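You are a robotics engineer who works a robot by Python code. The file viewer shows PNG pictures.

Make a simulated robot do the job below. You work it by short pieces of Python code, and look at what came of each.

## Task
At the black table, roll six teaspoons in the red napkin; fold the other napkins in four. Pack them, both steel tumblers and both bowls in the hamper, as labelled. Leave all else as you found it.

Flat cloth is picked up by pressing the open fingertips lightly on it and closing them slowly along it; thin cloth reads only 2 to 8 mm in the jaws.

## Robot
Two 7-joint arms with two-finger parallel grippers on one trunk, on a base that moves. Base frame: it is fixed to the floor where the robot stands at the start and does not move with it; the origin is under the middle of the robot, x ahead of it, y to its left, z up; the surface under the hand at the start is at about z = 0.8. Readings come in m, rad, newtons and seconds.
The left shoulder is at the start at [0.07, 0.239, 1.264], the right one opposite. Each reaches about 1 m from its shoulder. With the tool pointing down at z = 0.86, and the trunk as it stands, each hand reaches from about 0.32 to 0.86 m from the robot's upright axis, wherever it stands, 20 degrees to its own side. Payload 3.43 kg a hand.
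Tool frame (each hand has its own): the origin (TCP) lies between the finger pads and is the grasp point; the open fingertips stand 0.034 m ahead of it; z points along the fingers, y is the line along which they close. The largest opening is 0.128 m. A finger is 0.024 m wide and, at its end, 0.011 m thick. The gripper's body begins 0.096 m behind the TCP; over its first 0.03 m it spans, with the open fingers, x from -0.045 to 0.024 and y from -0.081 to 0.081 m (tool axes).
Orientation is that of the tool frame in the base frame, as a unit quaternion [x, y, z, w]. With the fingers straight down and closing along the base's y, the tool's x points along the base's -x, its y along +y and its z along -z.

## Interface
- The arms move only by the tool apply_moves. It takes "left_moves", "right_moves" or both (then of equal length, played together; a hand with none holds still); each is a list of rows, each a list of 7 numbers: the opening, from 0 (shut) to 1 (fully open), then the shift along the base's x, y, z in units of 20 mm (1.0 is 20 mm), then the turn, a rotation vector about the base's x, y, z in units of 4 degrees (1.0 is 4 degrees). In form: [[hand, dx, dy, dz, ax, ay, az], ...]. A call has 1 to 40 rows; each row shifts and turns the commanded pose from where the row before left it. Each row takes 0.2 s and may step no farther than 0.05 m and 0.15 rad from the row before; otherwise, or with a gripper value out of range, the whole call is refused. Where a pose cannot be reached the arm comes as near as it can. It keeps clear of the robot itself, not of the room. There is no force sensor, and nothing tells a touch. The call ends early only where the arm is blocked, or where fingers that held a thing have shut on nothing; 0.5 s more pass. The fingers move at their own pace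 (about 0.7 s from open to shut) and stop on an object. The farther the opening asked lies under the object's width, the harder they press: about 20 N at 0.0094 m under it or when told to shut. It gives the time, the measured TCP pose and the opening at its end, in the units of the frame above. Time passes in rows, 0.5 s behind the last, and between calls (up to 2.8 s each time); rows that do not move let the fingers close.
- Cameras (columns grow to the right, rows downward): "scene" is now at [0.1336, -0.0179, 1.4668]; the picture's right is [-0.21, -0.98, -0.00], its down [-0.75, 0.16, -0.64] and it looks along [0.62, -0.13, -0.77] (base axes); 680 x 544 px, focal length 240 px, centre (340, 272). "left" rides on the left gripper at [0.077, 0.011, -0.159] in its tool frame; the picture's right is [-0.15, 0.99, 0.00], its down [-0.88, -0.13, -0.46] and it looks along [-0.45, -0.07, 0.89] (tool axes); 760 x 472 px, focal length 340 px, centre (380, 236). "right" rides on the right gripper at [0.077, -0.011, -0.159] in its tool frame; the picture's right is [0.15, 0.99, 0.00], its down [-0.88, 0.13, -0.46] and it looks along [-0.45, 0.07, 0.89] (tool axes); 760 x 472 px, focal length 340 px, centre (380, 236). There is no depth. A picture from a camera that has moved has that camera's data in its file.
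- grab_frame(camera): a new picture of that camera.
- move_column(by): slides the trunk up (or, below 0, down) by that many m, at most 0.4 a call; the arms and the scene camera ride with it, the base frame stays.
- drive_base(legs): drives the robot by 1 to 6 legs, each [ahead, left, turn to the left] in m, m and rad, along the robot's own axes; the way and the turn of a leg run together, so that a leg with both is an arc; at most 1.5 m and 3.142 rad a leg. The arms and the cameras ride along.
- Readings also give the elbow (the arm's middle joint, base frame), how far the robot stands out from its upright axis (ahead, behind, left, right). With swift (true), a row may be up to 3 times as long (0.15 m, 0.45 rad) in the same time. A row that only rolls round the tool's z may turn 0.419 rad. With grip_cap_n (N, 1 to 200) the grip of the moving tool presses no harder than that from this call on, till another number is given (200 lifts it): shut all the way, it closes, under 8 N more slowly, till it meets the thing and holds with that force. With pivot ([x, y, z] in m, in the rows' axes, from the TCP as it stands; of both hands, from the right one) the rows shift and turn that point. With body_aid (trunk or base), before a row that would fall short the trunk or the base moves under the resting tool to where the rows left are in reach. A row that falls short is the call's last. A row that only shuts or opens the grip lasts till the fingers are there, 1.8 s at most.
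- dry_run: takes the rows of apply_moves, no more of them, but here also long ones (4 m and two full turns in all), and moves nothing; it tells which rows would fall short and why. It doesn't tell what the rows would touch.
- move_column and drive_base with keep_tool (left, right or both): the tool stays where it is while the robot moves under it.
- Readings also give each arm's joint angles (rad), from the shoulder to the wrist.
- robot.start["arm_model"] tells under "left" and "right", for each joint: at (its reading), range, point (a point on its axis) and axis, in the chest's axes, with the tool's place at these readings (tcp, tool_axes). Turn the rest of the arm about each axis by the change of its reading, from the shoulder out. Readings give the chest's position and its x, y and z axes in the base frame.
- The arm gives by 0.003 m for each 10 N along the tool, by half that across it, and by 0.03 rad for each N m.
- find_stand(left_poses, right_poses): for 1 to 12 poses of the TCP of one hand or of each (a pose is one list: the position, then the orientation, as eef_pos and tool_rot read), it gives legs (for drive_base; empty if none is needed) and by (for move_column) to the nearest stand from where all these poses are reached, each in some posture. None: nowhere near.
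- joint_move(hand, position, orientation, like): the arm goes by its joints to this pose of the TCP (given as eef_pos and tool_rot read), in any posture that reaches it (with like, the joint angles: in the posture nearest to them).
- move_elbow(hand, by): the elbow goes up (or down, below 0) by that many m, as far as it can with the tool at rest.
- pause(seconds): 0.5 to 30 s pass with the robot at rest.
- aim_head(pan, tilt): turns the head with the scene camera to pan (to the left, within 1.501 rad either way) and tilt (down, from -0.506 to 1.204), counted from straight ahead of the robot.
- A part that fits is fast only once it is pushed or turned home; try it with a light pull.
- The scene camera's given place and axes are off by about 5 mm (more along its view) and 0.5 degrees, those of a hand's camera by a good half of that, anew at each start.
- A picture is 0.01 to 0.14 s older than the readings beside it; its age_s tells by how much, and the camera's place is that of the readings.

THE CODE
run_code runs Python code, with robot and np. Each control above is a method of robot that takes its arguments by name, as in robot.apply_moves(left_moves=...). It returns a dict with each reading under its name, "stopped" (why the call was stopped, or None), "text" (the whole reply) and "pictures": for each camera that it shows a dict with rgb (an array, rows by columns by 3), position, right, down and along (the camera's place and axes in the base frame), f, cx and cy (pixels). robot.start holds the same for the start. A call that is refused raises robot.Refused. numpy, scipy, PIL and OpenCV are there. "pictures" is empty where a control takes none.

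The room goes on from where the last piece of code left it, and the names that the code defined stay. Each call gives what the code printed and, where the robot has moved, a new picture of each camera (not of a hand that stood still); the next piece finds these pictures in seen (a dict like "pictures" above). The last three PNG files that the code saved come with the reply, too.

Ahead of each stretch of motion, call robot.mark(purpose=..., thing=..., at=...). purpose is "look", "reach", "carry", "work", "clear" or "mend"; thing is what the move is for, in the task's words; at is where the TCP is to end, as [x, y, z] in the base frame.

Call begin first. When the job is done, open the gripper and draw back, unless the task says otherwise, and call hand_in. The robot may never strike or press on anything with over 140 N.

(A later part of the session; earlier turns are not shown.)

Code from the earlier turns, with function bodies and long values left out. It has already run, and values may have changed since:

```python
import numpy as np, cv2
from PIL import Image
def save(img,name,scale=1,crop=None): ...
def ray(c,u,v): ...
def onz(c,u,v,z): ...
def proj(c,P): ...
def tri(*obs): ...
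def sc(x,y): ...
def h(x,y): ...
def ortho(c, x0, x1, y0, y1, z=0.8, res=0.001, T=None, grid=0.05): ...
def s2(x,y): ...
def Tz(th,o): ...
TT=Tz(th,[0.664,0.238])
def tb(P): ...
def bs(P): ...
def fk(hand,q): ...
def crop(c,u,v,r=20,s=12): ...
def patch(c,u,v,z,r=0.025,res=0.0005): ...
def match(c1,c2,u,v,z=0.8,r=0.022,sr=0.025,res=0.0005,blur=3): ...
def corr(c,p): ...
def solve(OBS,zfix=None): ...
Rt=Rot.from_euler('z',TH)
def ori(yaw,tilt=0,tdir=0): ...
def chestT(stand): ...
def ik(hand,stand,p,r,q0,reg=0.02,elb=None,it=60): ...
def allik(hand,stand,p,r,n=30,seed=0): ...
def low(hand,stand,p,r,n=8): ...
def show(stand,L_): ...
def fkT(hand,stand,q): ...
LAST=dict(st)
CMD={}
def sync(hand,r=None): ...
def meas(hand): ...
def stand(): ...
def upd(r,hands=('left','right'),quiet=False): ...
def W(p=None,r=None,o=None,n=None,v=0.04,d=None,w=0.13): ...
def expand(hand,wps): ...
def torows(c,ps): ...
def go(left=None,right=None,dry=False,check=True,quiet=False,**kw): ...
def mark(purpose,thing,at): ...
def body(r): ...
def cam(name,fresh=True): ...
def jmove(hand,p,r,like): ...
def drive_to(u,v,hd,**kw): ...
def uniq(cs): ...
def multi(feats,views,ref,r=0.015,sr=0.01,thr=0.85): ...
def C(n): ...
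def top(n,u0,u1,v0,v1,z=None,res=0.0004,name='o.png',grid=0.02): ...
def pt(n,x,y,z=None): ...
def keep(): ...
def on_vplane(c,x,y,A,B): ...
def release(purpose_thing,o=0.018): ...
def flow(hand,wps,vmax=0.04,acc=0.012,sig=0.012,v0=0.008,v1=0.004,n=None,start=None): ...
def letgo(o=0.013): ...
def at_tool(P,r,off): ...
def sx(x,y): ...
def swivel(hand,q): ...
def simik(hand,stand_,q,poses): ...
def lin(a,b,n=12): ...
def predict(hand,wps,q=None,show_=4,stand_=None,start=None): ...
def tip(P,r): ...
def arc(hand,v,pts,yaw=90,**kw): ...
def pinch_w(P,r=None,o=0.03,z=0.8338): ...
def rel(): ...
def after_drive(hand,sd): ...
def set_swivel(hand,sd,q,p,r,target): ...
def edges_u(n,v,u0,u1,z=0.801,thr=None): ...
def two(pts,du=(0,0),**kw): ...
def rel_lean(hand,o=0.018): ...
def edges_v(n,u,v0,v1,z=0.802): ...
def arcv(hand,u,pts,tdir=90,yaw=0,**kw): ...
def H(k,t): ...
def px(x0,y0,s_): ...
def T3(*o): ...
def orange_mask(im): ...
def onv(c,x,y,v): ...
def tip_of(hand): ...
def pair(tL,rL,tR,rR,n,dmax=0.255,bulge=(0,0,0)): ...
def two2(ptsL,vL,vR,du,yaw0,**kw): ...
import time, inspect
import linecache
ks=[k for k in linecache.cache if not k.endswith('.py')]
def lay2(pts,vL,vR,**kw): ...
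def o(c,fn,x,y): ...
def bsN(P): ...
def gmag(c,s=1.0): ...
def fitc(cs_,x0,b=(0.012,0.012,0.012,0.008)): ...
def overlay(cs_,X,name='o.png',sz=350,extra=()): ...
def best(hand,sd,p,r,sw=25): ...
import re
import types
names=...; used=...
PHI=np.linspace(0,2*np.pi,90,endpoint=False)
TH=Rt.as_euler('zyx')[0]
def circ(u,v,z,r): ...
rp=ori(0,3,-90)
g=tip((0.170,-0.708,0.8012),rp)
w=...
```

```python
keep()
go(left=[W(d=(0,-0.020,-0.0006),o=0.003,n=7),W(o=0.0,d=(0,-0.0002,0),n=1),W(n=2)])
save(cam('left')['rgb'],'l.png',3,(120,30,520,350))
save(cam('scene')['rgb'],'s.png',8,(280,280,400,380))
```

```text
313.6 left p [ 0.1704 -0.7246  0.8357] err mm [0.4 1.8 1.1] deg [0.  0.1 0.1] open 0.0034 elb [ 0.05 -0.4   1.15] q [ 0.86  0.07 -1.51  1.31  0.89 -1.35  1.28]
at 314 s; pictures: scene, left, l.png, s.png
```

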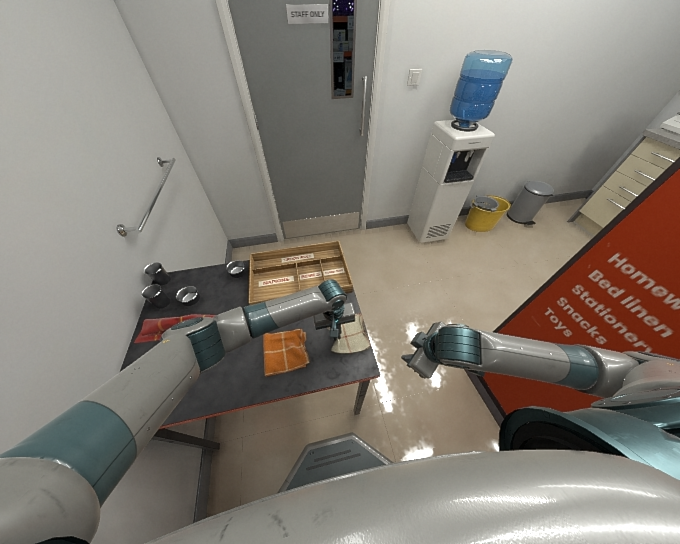

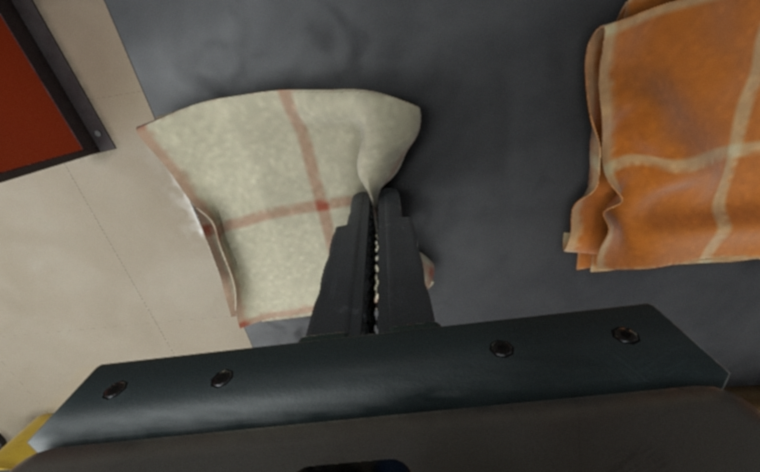

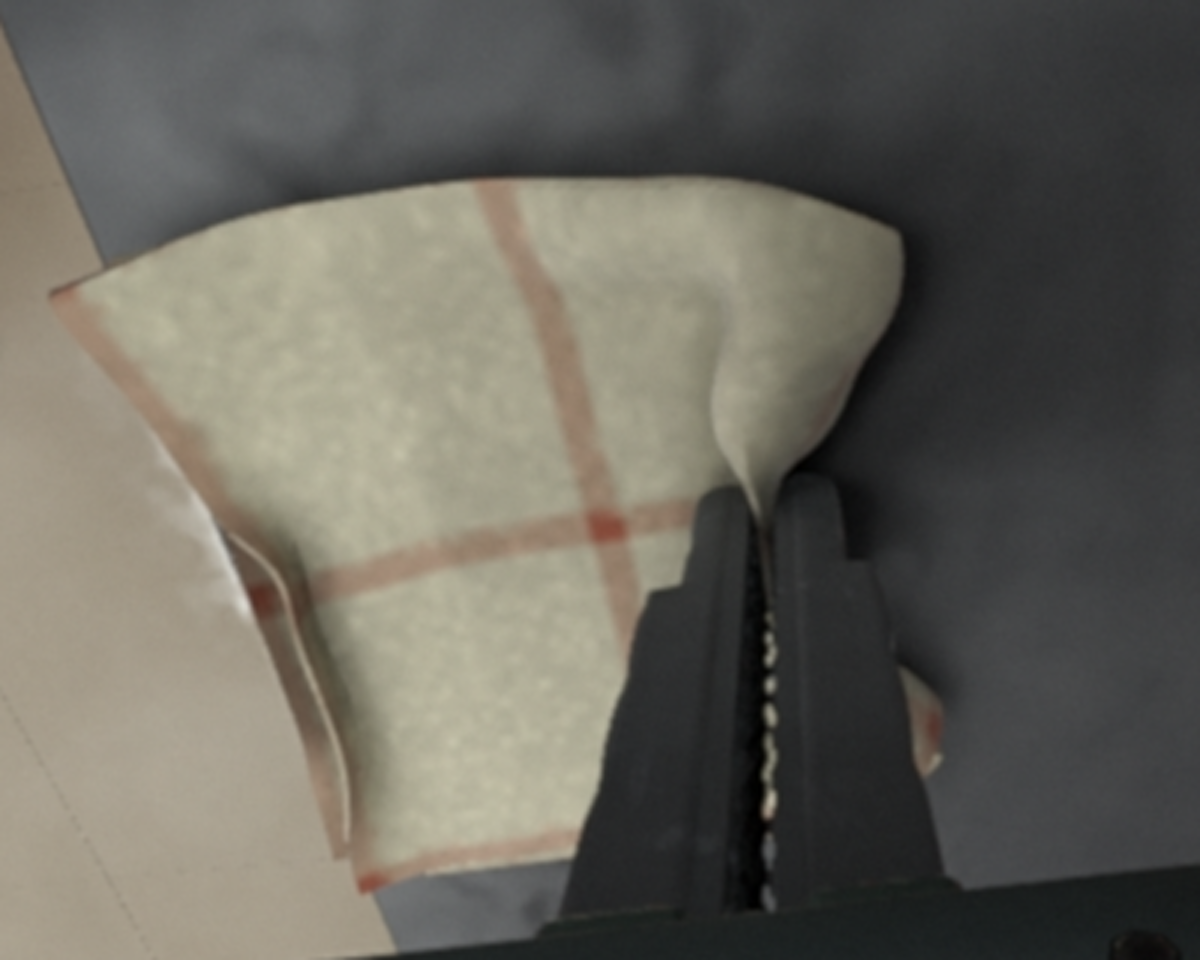

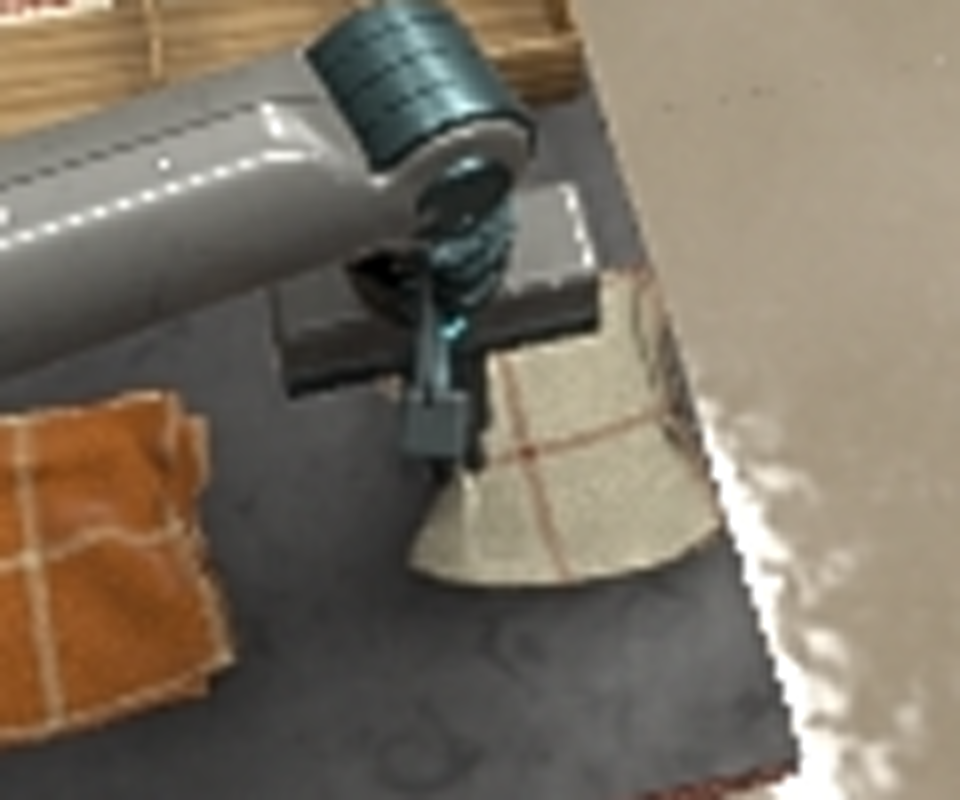

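```python
keep()
mark('carry','checked napkin',(0.4465,-0.49,0.85))
w=flow('left',[((0.172,-0.735,0.90),),((0.175,-0.735,1.025),ori(8))],vmax=0.025)
predict('left',w,show_=0)
go(left=w)
save(cam('left')['rgb'],'l.png',3,(200,30,560,350))
save(cam('scene')['rgb'],'s.png',8,(280,260,400,380))
```

```text
left rows 10 max elbow v -0.401, min elbow z 1.152, max wrist v -0.716, min j6 -1.73, max err 0.000
316.3 left p [ 0.1749 -0.7333  1.0237] err mm [-0.1  1.7 -1.3] deg [-0.3 -0.1  0.2] open 0.0031 elb [ 0.1  -0.4   1.22] q [ 1.06  0.07 -1.38  1.62  1.06 -1.72  1.59]
at 317 s; pictures: scene, left, l.png, s.png
```

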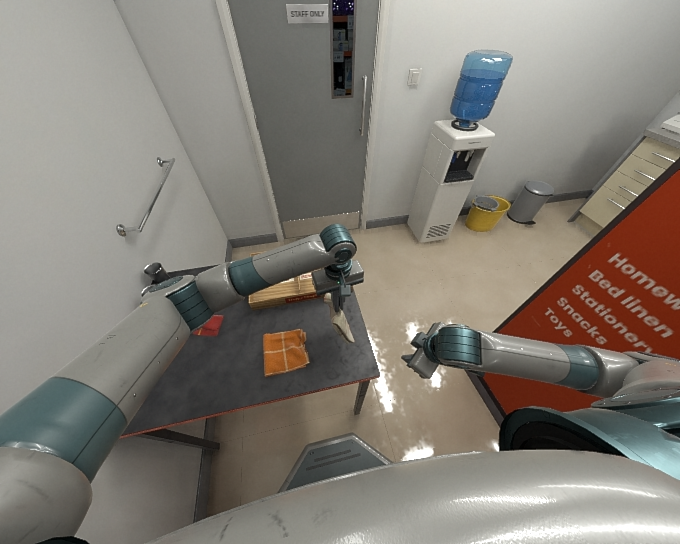

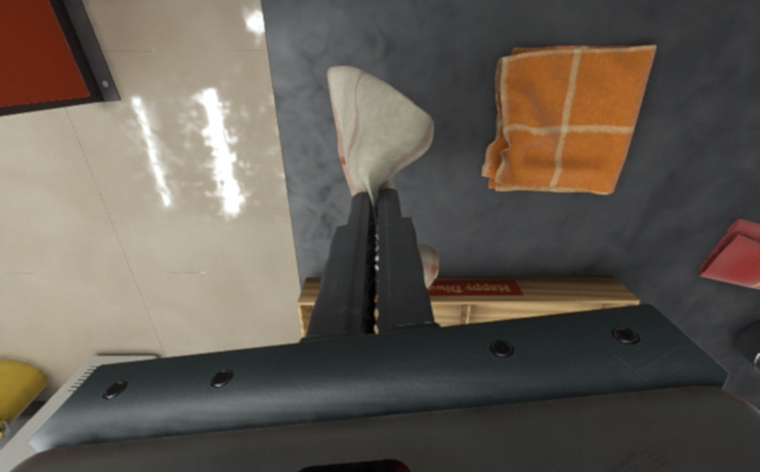

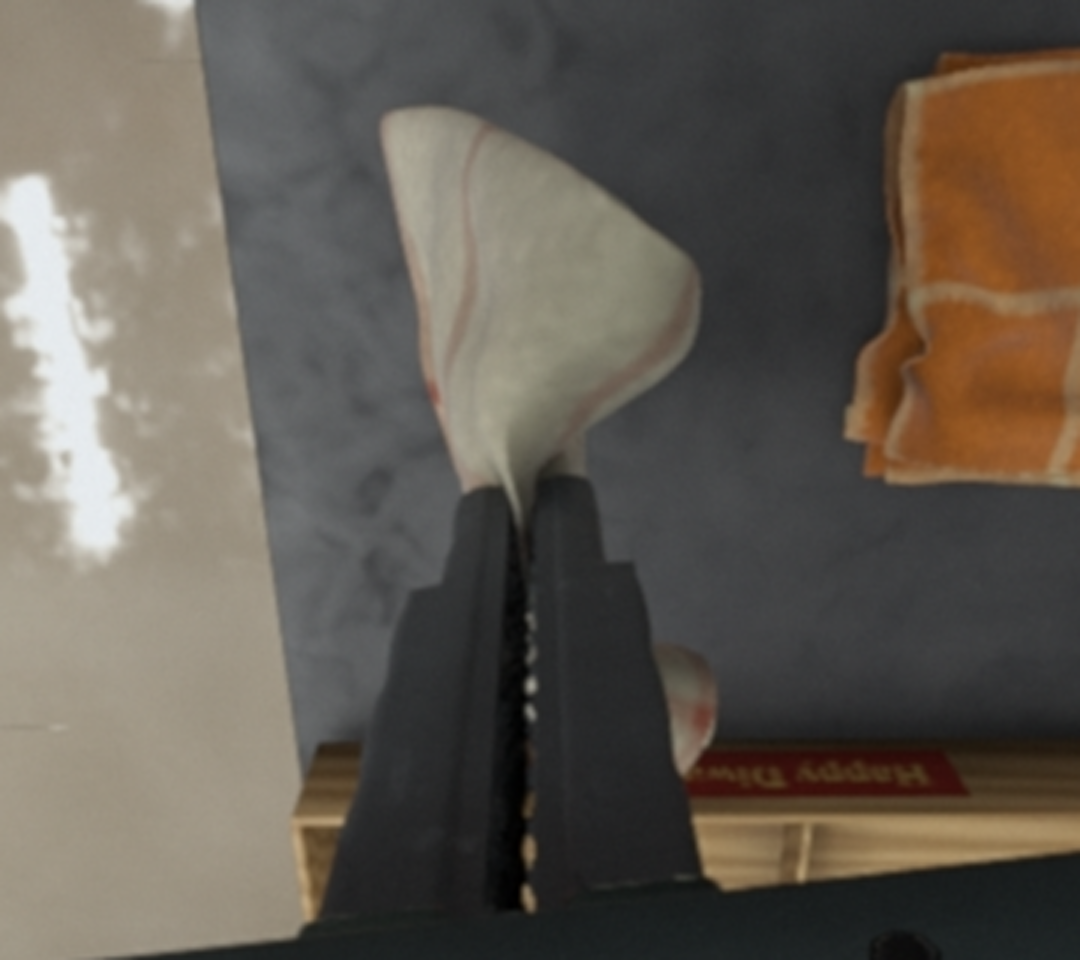

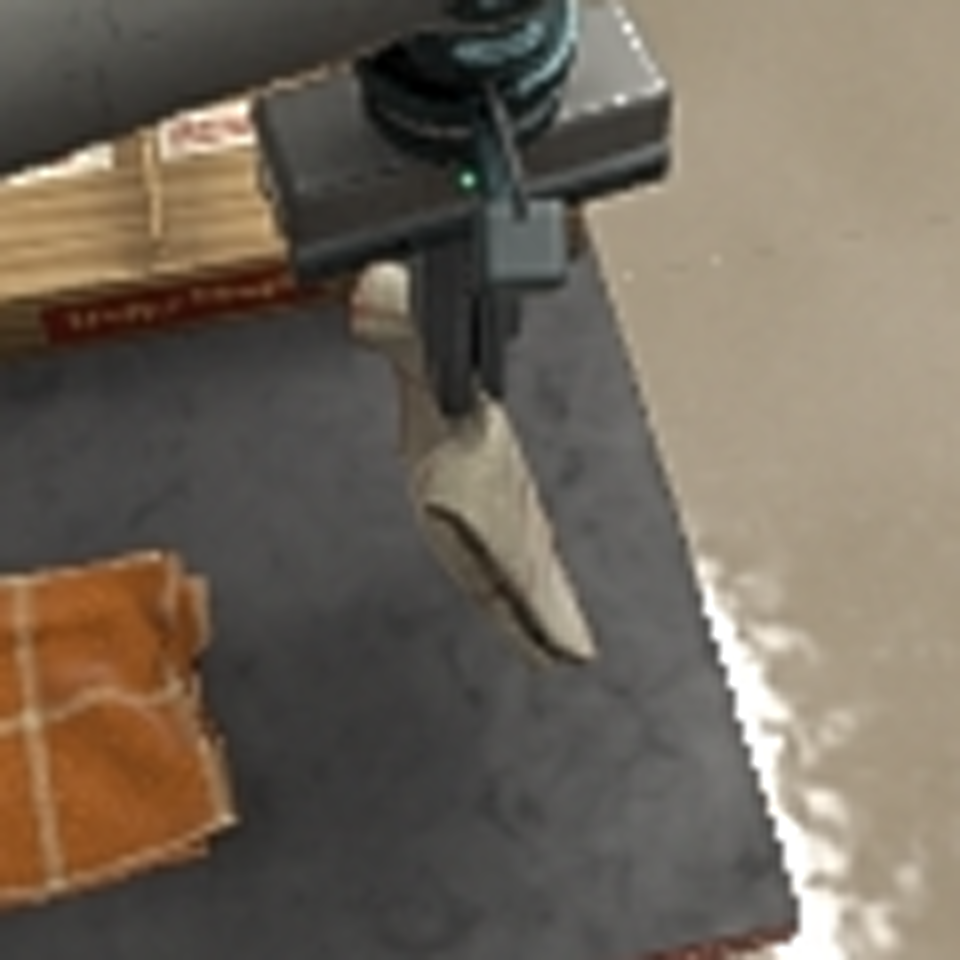

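```python
keep()
c1=cam('left');c2=cam('scene');f1=px(200,30,3);f2=px(280,260,8)
lowc=T3((c1,*f1(385,122)),(c2,*f2(593,657)));print(lowc,T3((c1,*f1(698,275)),(c2,*f2(428,505))),tip_of('left'))
sd=(-0.17,-0.50,-10,0.164)
for h_ in ('left','right'):
    print(h_,after_drive(h_,sd)['p'],np.round(fkT(h_,sd,LAST[h_+'_joint angles'])[2][[1,3,5]],2))
if lowc[0][2]>0.866:
    drive_to(*sd[:3])
    r=robot.aim_head(pan=0.12,tilt=1.0);upd(r,quiet=True)
```

```text
(array([ 0.1039, -0.7736,  0.8857]), [0.0001, 0.0001]) (array([ 0.1229, -0.7092,  1.0059]), [0.0024, 0.0024]) [ 0.175 -0.735  0.991]
left [ 0.3242 -0.6866  1.0243] [[-0.06 -0.28  1.43]
 [ 0.32 -0.35  1.23]
 [ 0.33 -0.68  1.26]]
right [ 0.1286 -0.8388  0.9593] [[-0.14 -0.75  1.43]
 [-0.14 -1.1   1.18]
 [ 0.05 -0.82  1.18]]
320.1 left p [ 0.3217 -0.6859  1.0241] err mm [0. 0. 0.] deg [0. 0. 0.] open 0.0031 elb [ 0.31 -0.35  1.23] q [ 1.06  0.06 -1.38  1.61  1.06 -1.73  1.59]
320.1 right p [ 0.1253 -0.8382  0.9607] err mm [0. 0. 0.] deg [0. 0. 0.] open 0.0397 elb [-0.15 -1.1   1.18] q [ 0.16  1.   -0.92  2.49  0.35 -1.53  0.51]
stand [ -0.174  -0.499 -10.165   0.165] [0.56, 0.3, 0.31, 0.67]
at 322 s; pictures: scene, right, left
```

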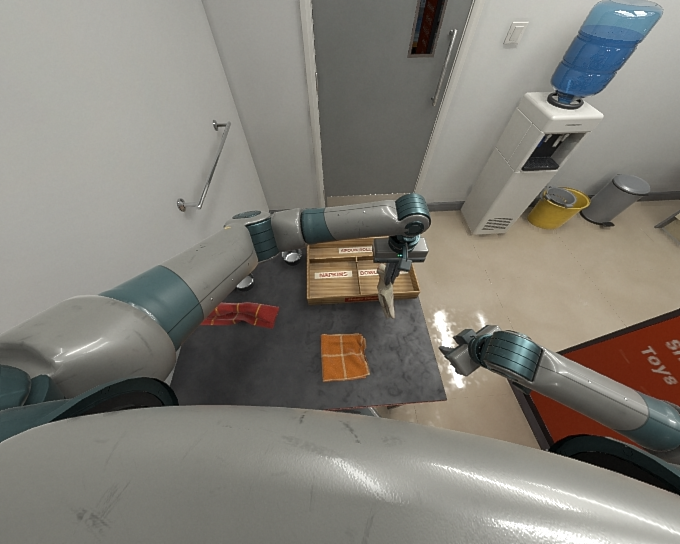

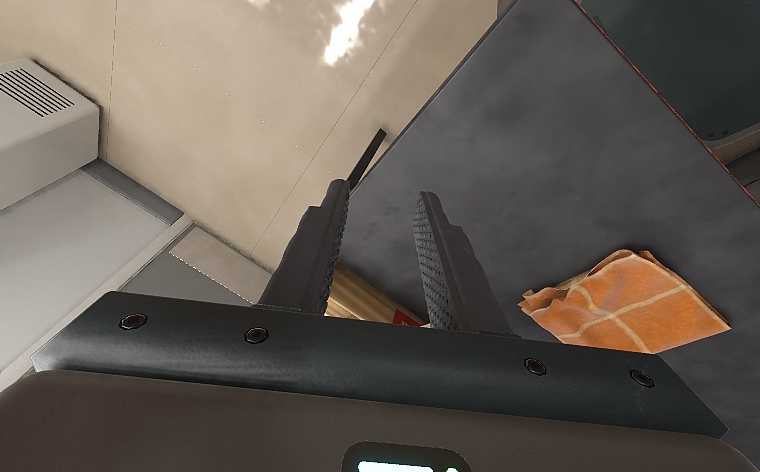

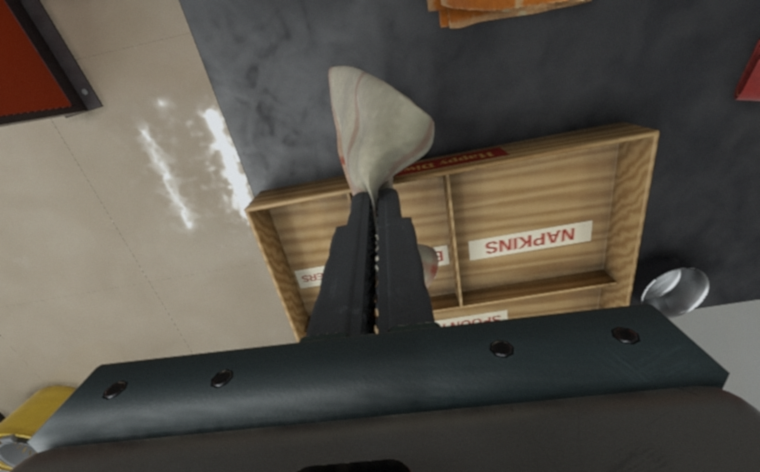

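```python
keep()
UN=0.4445
pts=[(0.43,-0.585,0.988),(UN,-0.562,0.955),(UN,-0.558,0.915),(UN,-0.53,0.882),(UN,-0.503,0.845),(UN,-0.489,0.82),(UN,-0.488,0.811)]
wl=flow('left',[(tip(p,ori(0)),ori(0)) for p in pts],vmax=0.02,sig=0.008)
rp=ori(0,3,-90)
wr=flow('right',[((0.15,-0.60,0.95),ori(15,5,0),0.042),((0.161,-0.476,0.90),rp,0.044)],vmax=0.025,n=len(wl))
predict('left',wl,show_=5);predict('right',wr,show_=5)
mark('carry','checked napkin',wl[-1]['p'])
go(left=wl,right=wr)
top(cam('left'),0.33,0.56,-0.65,-0.40,z=0.81,res=0.0003)
top(cam('right'),0.06,0.27,-0.65,-0.42,z=0.804,res=0.0003,name='o2.png')
```

```text
0 [ 0.331 -0.677  1.024] q [ 1.06  0.08 -1.37  1.6   1.07 -1.72  1.57] e0.000 elb [ 0.31 -0.34  1.23] wr [ 0.33 -0.68  1.26]
5 [ 0.401 -0.612  1.023] q [ 1.09  0.22 -1.34  1.56  1.1  -1.67  1.42] e0.000 elb [ 0.33 -0.28  1.24] wr [ 0.4  -0.61  1.26]
10 [ 0.444 -0.561  0.976] q [ 1.05  0.3  -1.34  1.46  1.07 -1.57  1.28] e0.000 elb [ 0.32 -0.25  1.23] wr [ 0.44 -0.56  1.21]
15 [ 0.444 -0.515  0.896] q [ 0.95  0.36 -1.38  1.39  1.01 -1.43  1.19] e0.000 elb [ 0.3  -0.22  1.2 ] wr [ 0.44 -0.52  1.13]
19 [ 0.444 -0.488  0.845] q [ 0.89  0.38 -1.4   1.32  0.98 -1.33  1.13] e0.000 elb [ 0.28 -0.21  1.18] wr [ 0.44 -0.49  1.08]
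left rows 20 max elbow v -0.207, min elbow z 1.177, max wrist v -0.488, min j6 -1.72, max err 0.000
0 [ 0.126 -0.827  0.96 ] q [ 0.16  0.97 -0.93  2.49  0.36 -1.56  0.51] e0.000 elb [-0.14 -1.09  1.17] wr [ 0.05 -0.81  1.18]
5 [ 0.137 -0.726  0.956] q [ 0.25  0.63 -0.99  2.44  0.38 -1.88  0.62] e0.000 elb [-0.08 -0.99  1.08] wr [ 0.09 -0.72  1.19]
10 [ 0.148 -0.623  0.951] q [ 0.39  0.38 -1.15  2.3   0.47 -2.01  0.89] e0.000 elb [ 0.   -0.91  1.06] wr [ 0.12 -0.62  1.19]
15 [ 0.157 -0.525  0.92 ] q [ 0.43  0.15 -1.26  2.04  0.46 -2.01  1.14] e0.000 elb [ 0.04 -0.82  1.05] wr [ 0.15 -0.52  1.16]
19 [ 0.161 -0.476  0.9  ] q [ 0.41  0.03 -1.26  1.88  0.42 -1.99  1.22] e0.000 elb [ 0.04 -0.76  1.04] wr [ 0.16 -0.46  1.14]
right rows 20 max elbow v -0.764, min elbow z 1.041, max wrist v -0.464, min j6 -2.01, max err 0.000
326.8 left p [ 0.4453 -0.4859  0.8446] err mm [ 0.8  2.1 -0.4] deg [ 0.1  0.  -0.2] open 0.0031 elb [ 0.28 -0.2   1.18] q [ 0.9   0.38 -1.4   1.33  0.98 -1.34  1.13]
326.8 right p [ 0.1624 -0.4747  0.9006] err mm [1.4 1.3 0.6] deg [-0.1  0.1  0.1] open 0.0428 elb [ 0.11 -0.79  1.08] q [ 0.63  0.07 -1.49  1.88  0.65 -1.86  1.47]
at 327 s; pictures: scene, right, left, o.png, o2.png
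```

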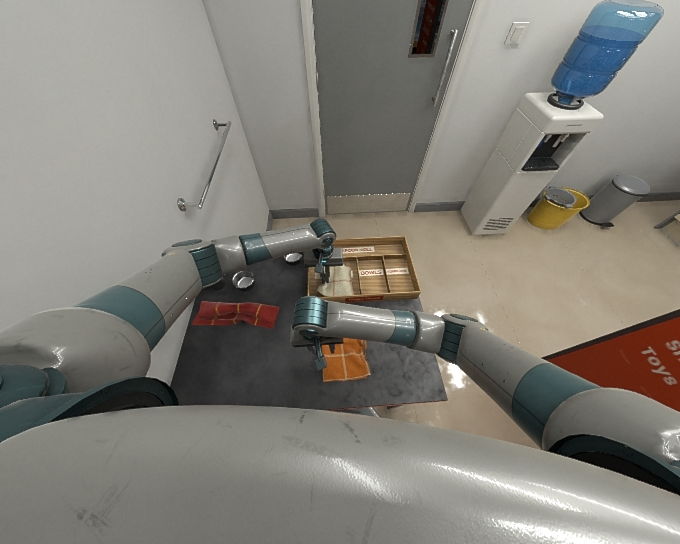

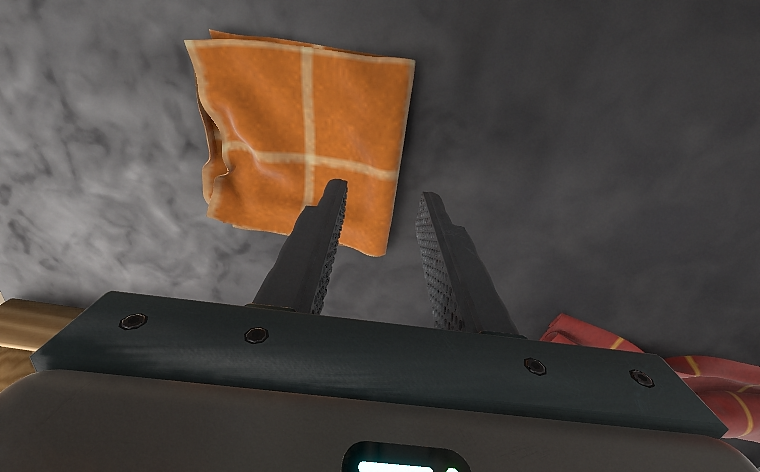

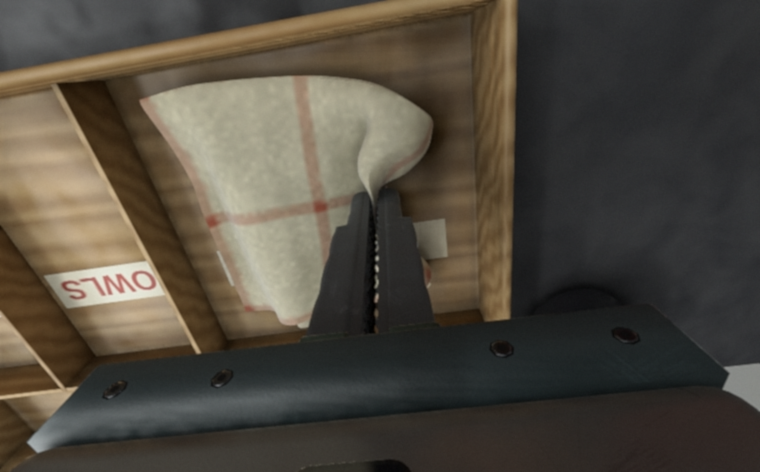

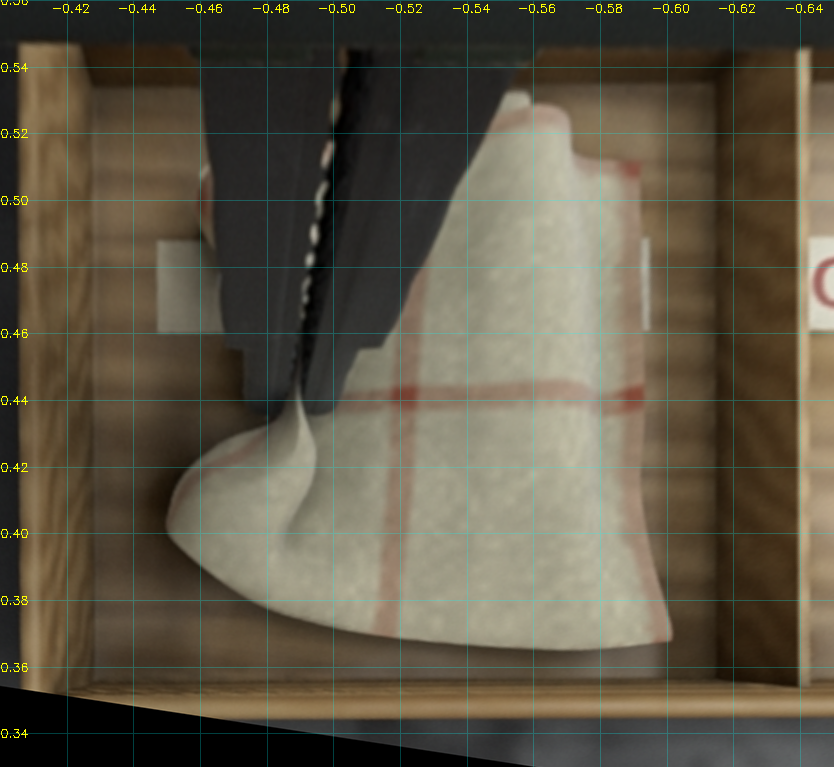

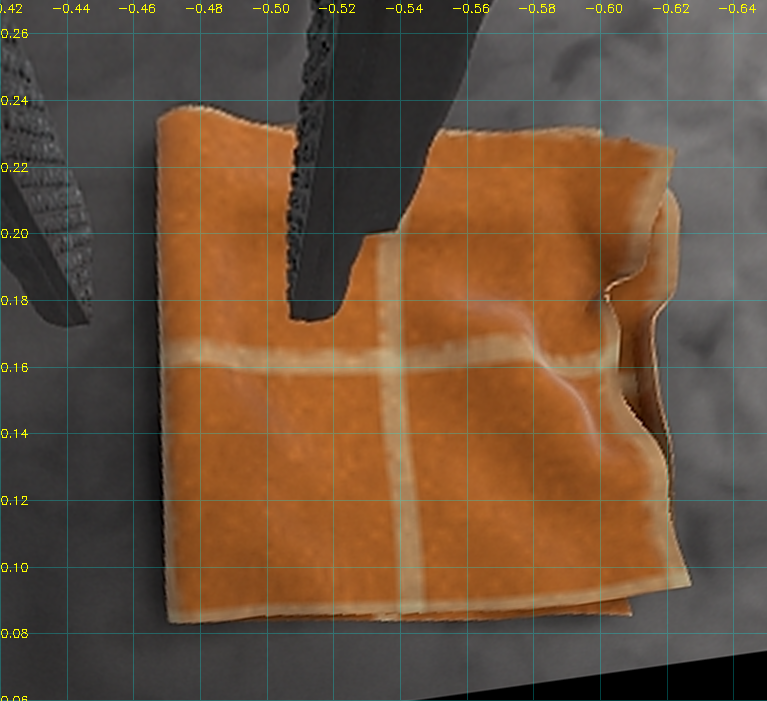

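```python
keep()
a=ortho(H('right',169.7),0.24,0.42,-0.36,0.02,z=0.81,res=0.0004,T=TT,grid=0.02);b=ortho(cam('scene'),0.24,0.42,-0.36,0.02,z=0.81,res=0.0004,T=TT,grid=0.02)
Image.fromarray(np.vstack([a,b])).save('o.png')
save(H('left',304.4)['rgb'],'a.png',6,(520,140,700,320))
save(H('right',255.6)['rgb'],'b.png',8,(240,20,380,130))
wl=[W(d=(0,0.0155,0),o=0.034,n=4),W(n=1)]
st=dict(CMD['left'],p=CMD['left']['p']+(0,0.0155,0),o=0.034)
wl+=flow('left',[(st['p']+(0,0,0.075),),((0.40,-0.36,0.95),ori(50),0.06),((0.335,-0.17,0.92),ori(90),0.076)],start=st)
predict('left',wl,show_=4);print(swivel('left',LAST['left_joint angles']))
```

```text
0 [ 0.444 -0.484  0.845] q [ 0.89  0.38 -1.39  1.32  0.98 -1.33  1.13] e0.000 elb [ 0.28 -0.2   1.18] wr [ 0.44 -0.48  1.08]
4 [ 0.444 -0.472  0.845] q [ 0.89  0.41 -1.39  1.34  0.99 -1.33  1.12] e0.000 elb [ 0.28 -0.19  1.18] wr [ 0.44 -0.47  1.08]
8 [ 0.441 -0.465  0.922] q [ 0.95  0.48 -1.35  1.53  1.04 -1.47  1.25] e0.000 elb [ 0.29 -0.17  1.21] wr [ 0.44 -0.46  1.16]
12 [ 0.415 -0.398  0.94 ] q [ 0.87  0.64 -1.25  1.73  1.02 -1.53  1.75] e0.000 elb [ 0.26 -0.1   1.21] wr [ 0.42 -0.4   1.18]
16 [ 0.381 -0.305  0.941] q [ 0.74  0.85 -1.14  1.88  1.01 -1.52  2.18] e0.000 elb [ 0.21 -0.02  1.21] wr [ 0.38 -0.3   1.18]
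20 [ 0.342 -0.19   0.923] q [ 0.55  1.09 -1.05  1.94  1.03 -1.35  2.46] e0.000 elb [0.13 0.06 1.25] wr [ 0.34 -0.19  1.16]
22 [ 0.335 -0.17   0.92 ] q [ 0.52  1.13 -1.03  1.94  1.03 -1.31  2.51] e0.000 elb [0.12 0.07 1.26] wr [ 0.34 -0.17  1.16]
left rows 23 max elbow v 0.072, min elbow z 1.178, max wrist v -0.170, min j6 -1.56, max err 0.000
73.70412875241006
at 327 s; pictures: o.png, a.png, b.png
```

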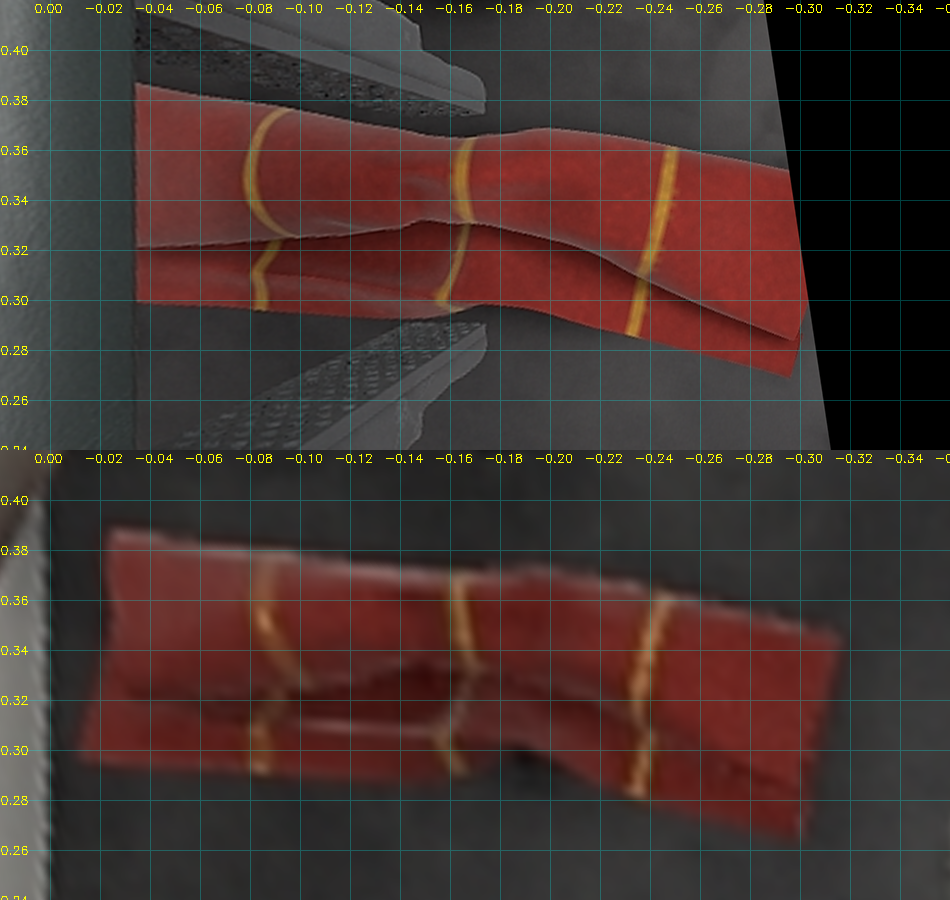

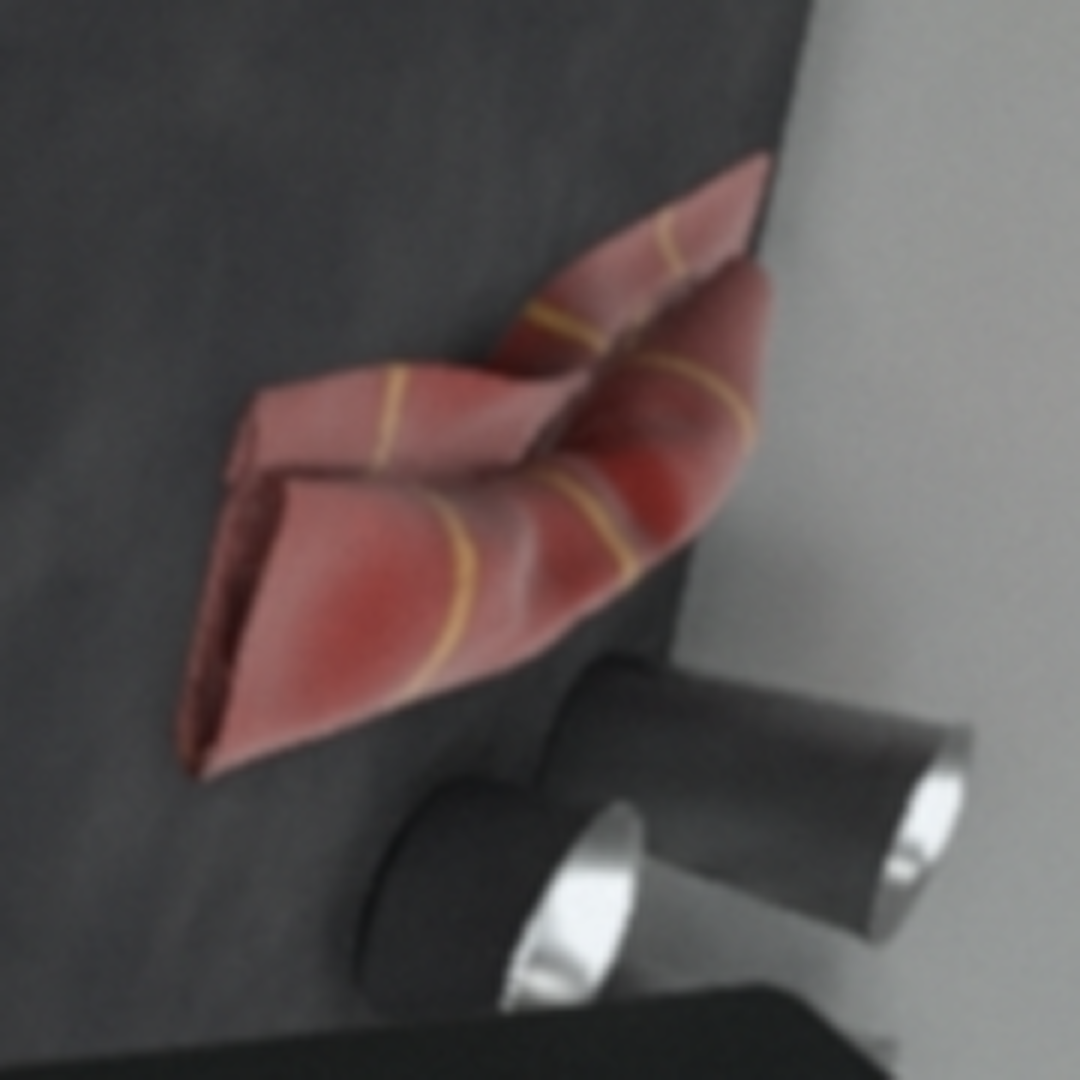

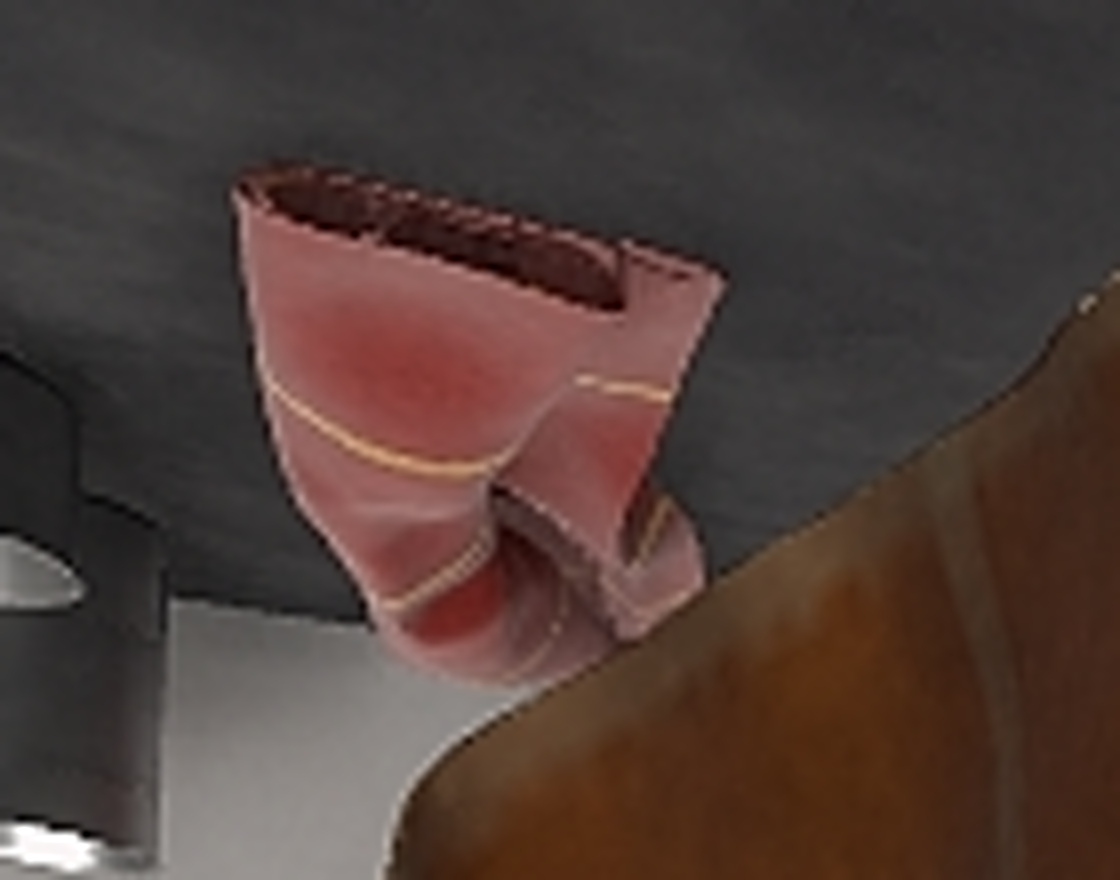

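```python
wl=[W(d=(0,0.0155,0),o=0.034,n=4),W(n=1)]
st=dict(CMD['left'],p=CMD['left']['p']+(0,0.0155,0),o=0.034)
wl+=flow('left',[(st['p']+(0,0,0.06),),(st['p']+(-0.01,0.005,0.105),ori(10),0.076)],start=st,vmax=0.025,n=8)
rp=ori(0,3,-90)
g=tip((0.160,-0.4845,0.8008),rp)
wr=flow('right',[(g+(0,0,0.03),),(g+(0,0,0.006),)],vmax=0.02,n=9)+[W(g,n=2),W(n=2)]
mark('reach','orange napkin, spine',g)
go(left=wl,right=wr)
top(cam('left'),0.33,0.56,-0.65,-0.40,z=0.81,res=0.0003)
top(cam('right'),0.06,0.27,-0.65,-0.42,z=0.804,res=0.0003,name='o2.png')
```

```text
330.6 left p [ 0.4354 -0.467   0.9493] err mm [ 0.9  0.5 -0.7] deg [-0.4  0.2 -0.1] open 0.076 elb [ 0.29 -0.16  1.21] q [ 0.97  0.5  -1.31  1.61  1.05 -1.54  1.4 ]
330.6 right p [ 0.1615 -0.4815  0.8352] err mm [1.5 1.3 0.4] deg [-0.1  0.1  0.1] open 0.0428 elb [ 0.09 -0.8   1.08] q [ 0.6   0.1  -1.56  1.75  0.59 -1.7   1.43]
at 331 s; pictures: scene, right, left, o.png, o2.png
```

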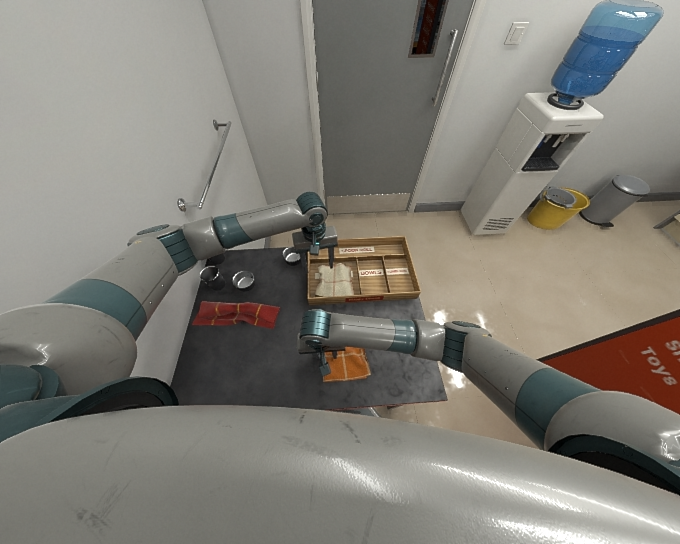

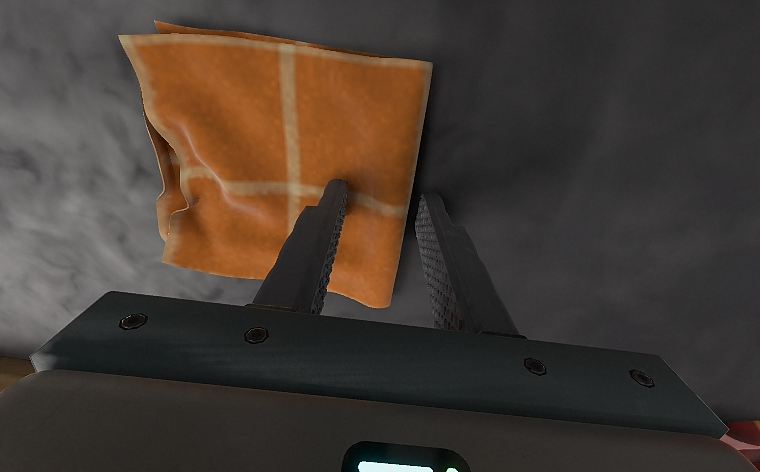

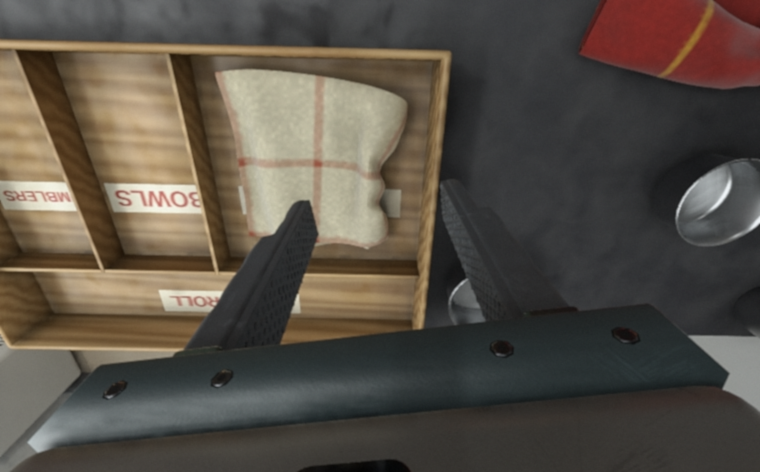

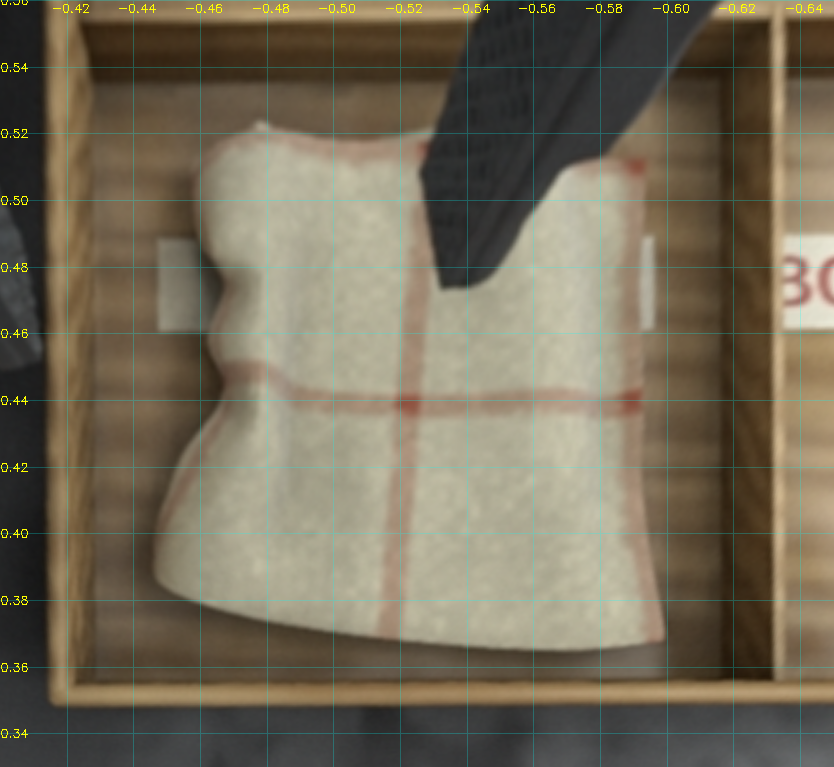

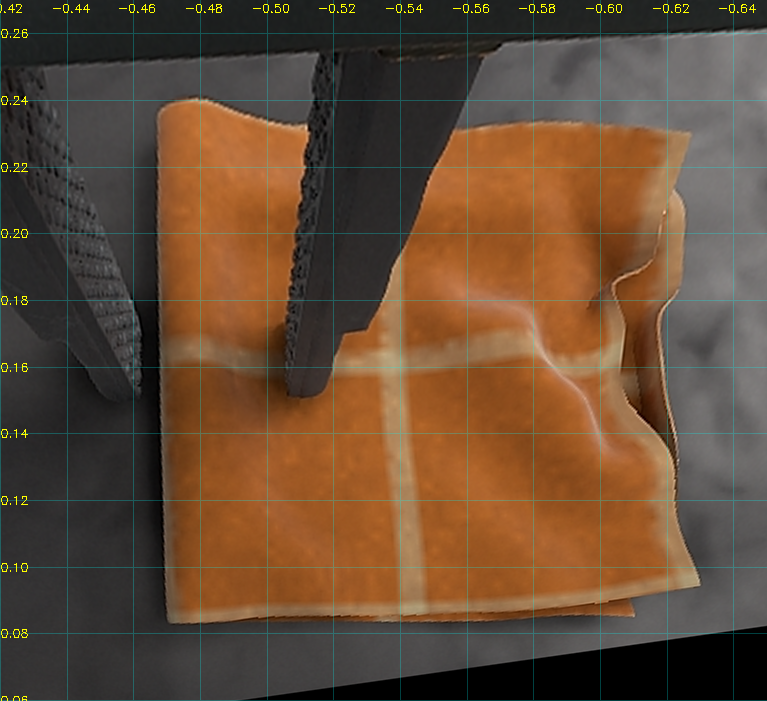

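```python
keep()
c1=cam('left');c2=cam('scene')
save(c1['rgb'],'l.png',5,(200,50,440,270))
save(c2['rgb'],'s.png',16,(300,250,365,305))
print(tb(c1['position']),tb(c2['position']))
```

```text
[ 0.359  -0.4675  1.1068] [-0.0423 -0.5137  1.6215]
at 331 s; pictures: l.png, s.png
```

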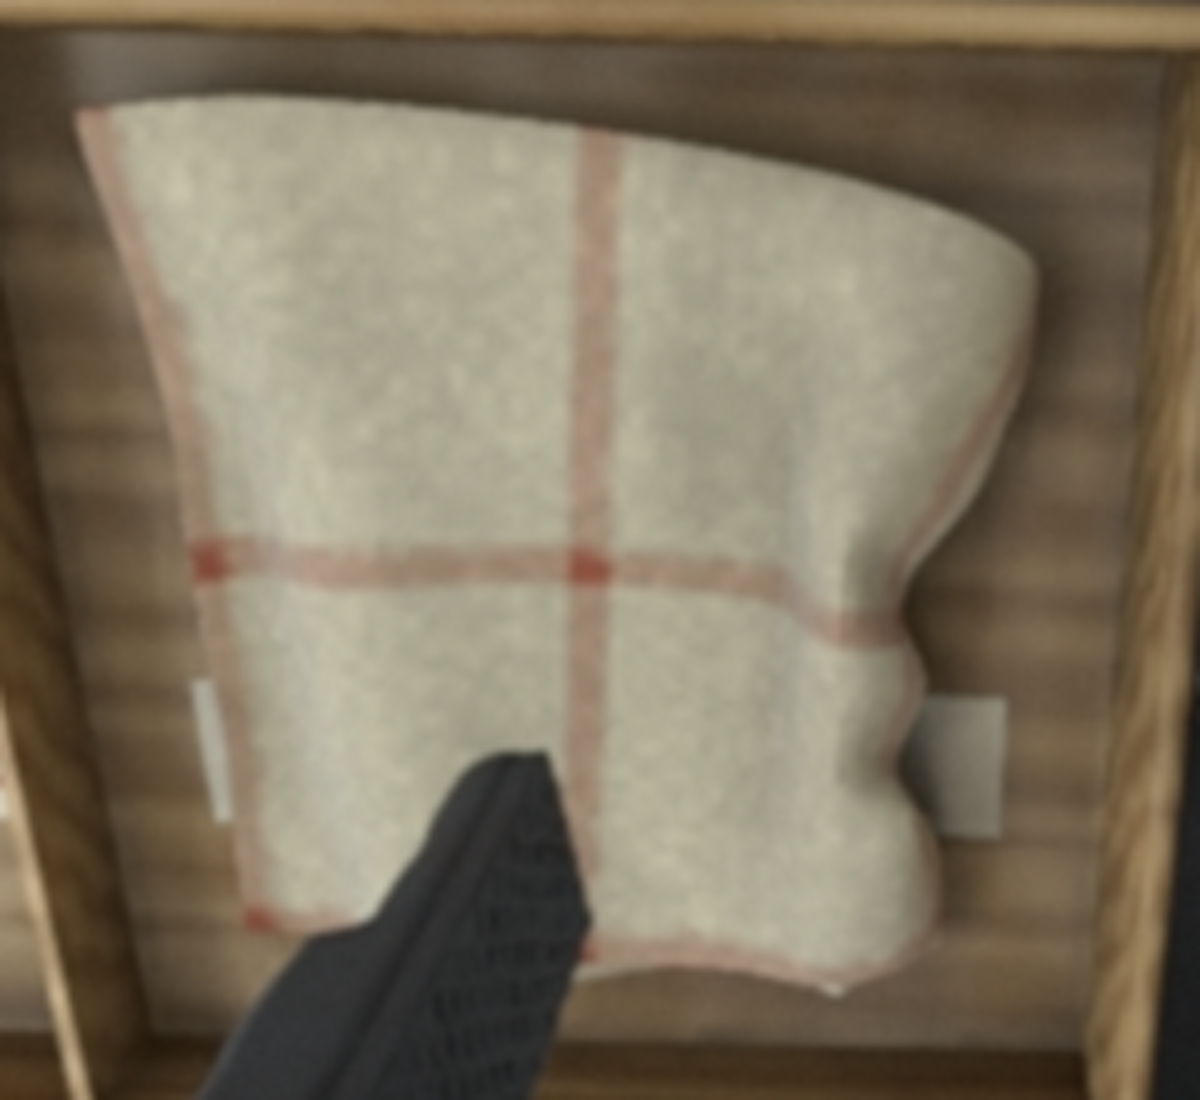

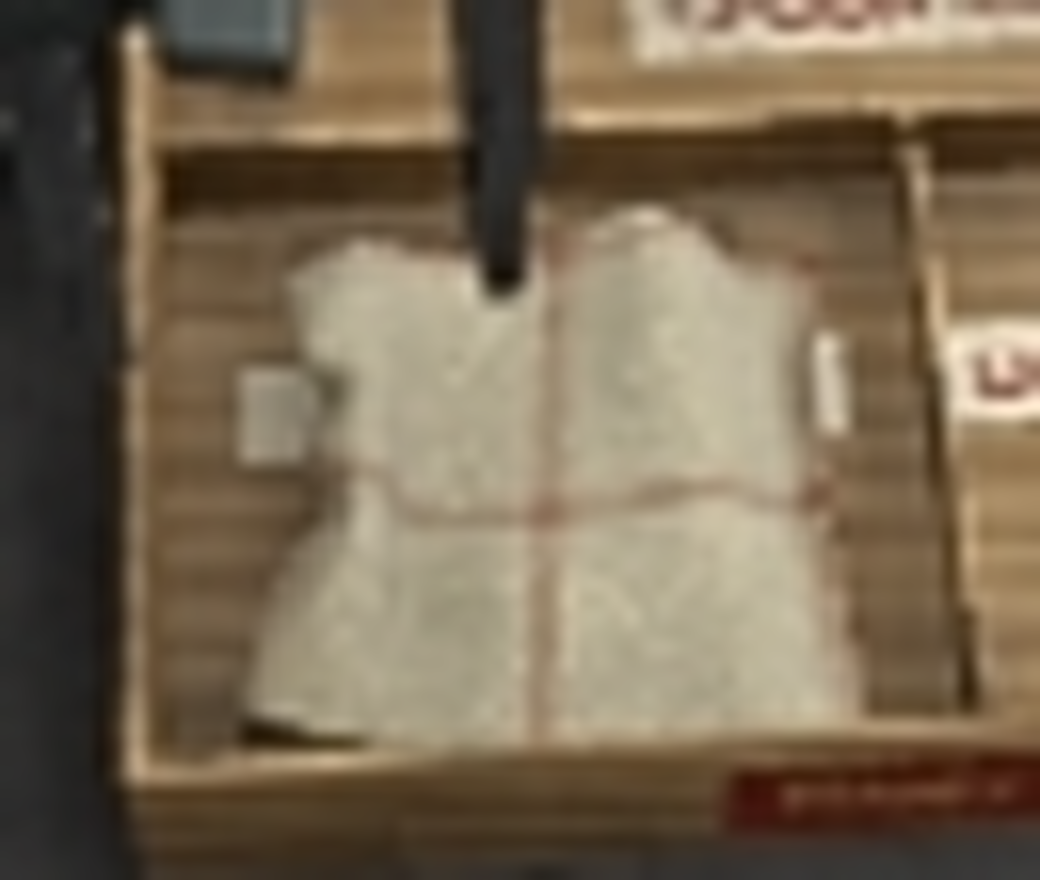

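```python
wl=flow('left',[((0.452,-0.519,0.885),ori(0),0.022),((0.452,-0.519,0.852),)],vmax=0.025,sig=0.008)+[W((0.452,-0.519,0.8475),n=2),W(o=0.126,n=8),W(n=1)]
wr=[W(d=(0,-0.020,-0.0006),o=0.003,n=7),W(o=0.0,d=(0,-0.0002,0),n=1),W(n=2)]
predict('left',wl,show_=0)
mark('work','checked napkin, smooth it flat in the hamper',(0.452,-0.519,0.8475))
go(left=wl,right=wr)
top(cam('left'),0.33,0.56,-0.65,-0.40,z=0.81,res=0.0003)
save(cam('scene')['rgb'],'s.png',16,(300,250,365,305))
```

```text
left rows 18 max elbow v -0.170, min elbow z 1.178, max wrist v -0.475, min j6 -1.52, max err 0.000
334.4 left p [ 0.453  -0.5182  0.8472] err mm [ 1.   0.8 -0.3] deg [-0.1 -0.1 -0.1] open 0.1262 elb [ 0.29 -0.24  1.18] q [ 0.91  0.31 -1.39  1.25  0.98 -1.34  1.13]
334.4 right p [ 0.1616 -0.5015  0.8355] err mm [1.6 1.5 1.3] deg [-0.2  0.1  0.1] open 0.0037 elb [ 0.09 -0.82  1.08] q [ 0.6   0.14 -1.55  1.78  0.6  -1.69  1.42]
at 334 s; pictures: scene, right, left, o.png, s.png
```

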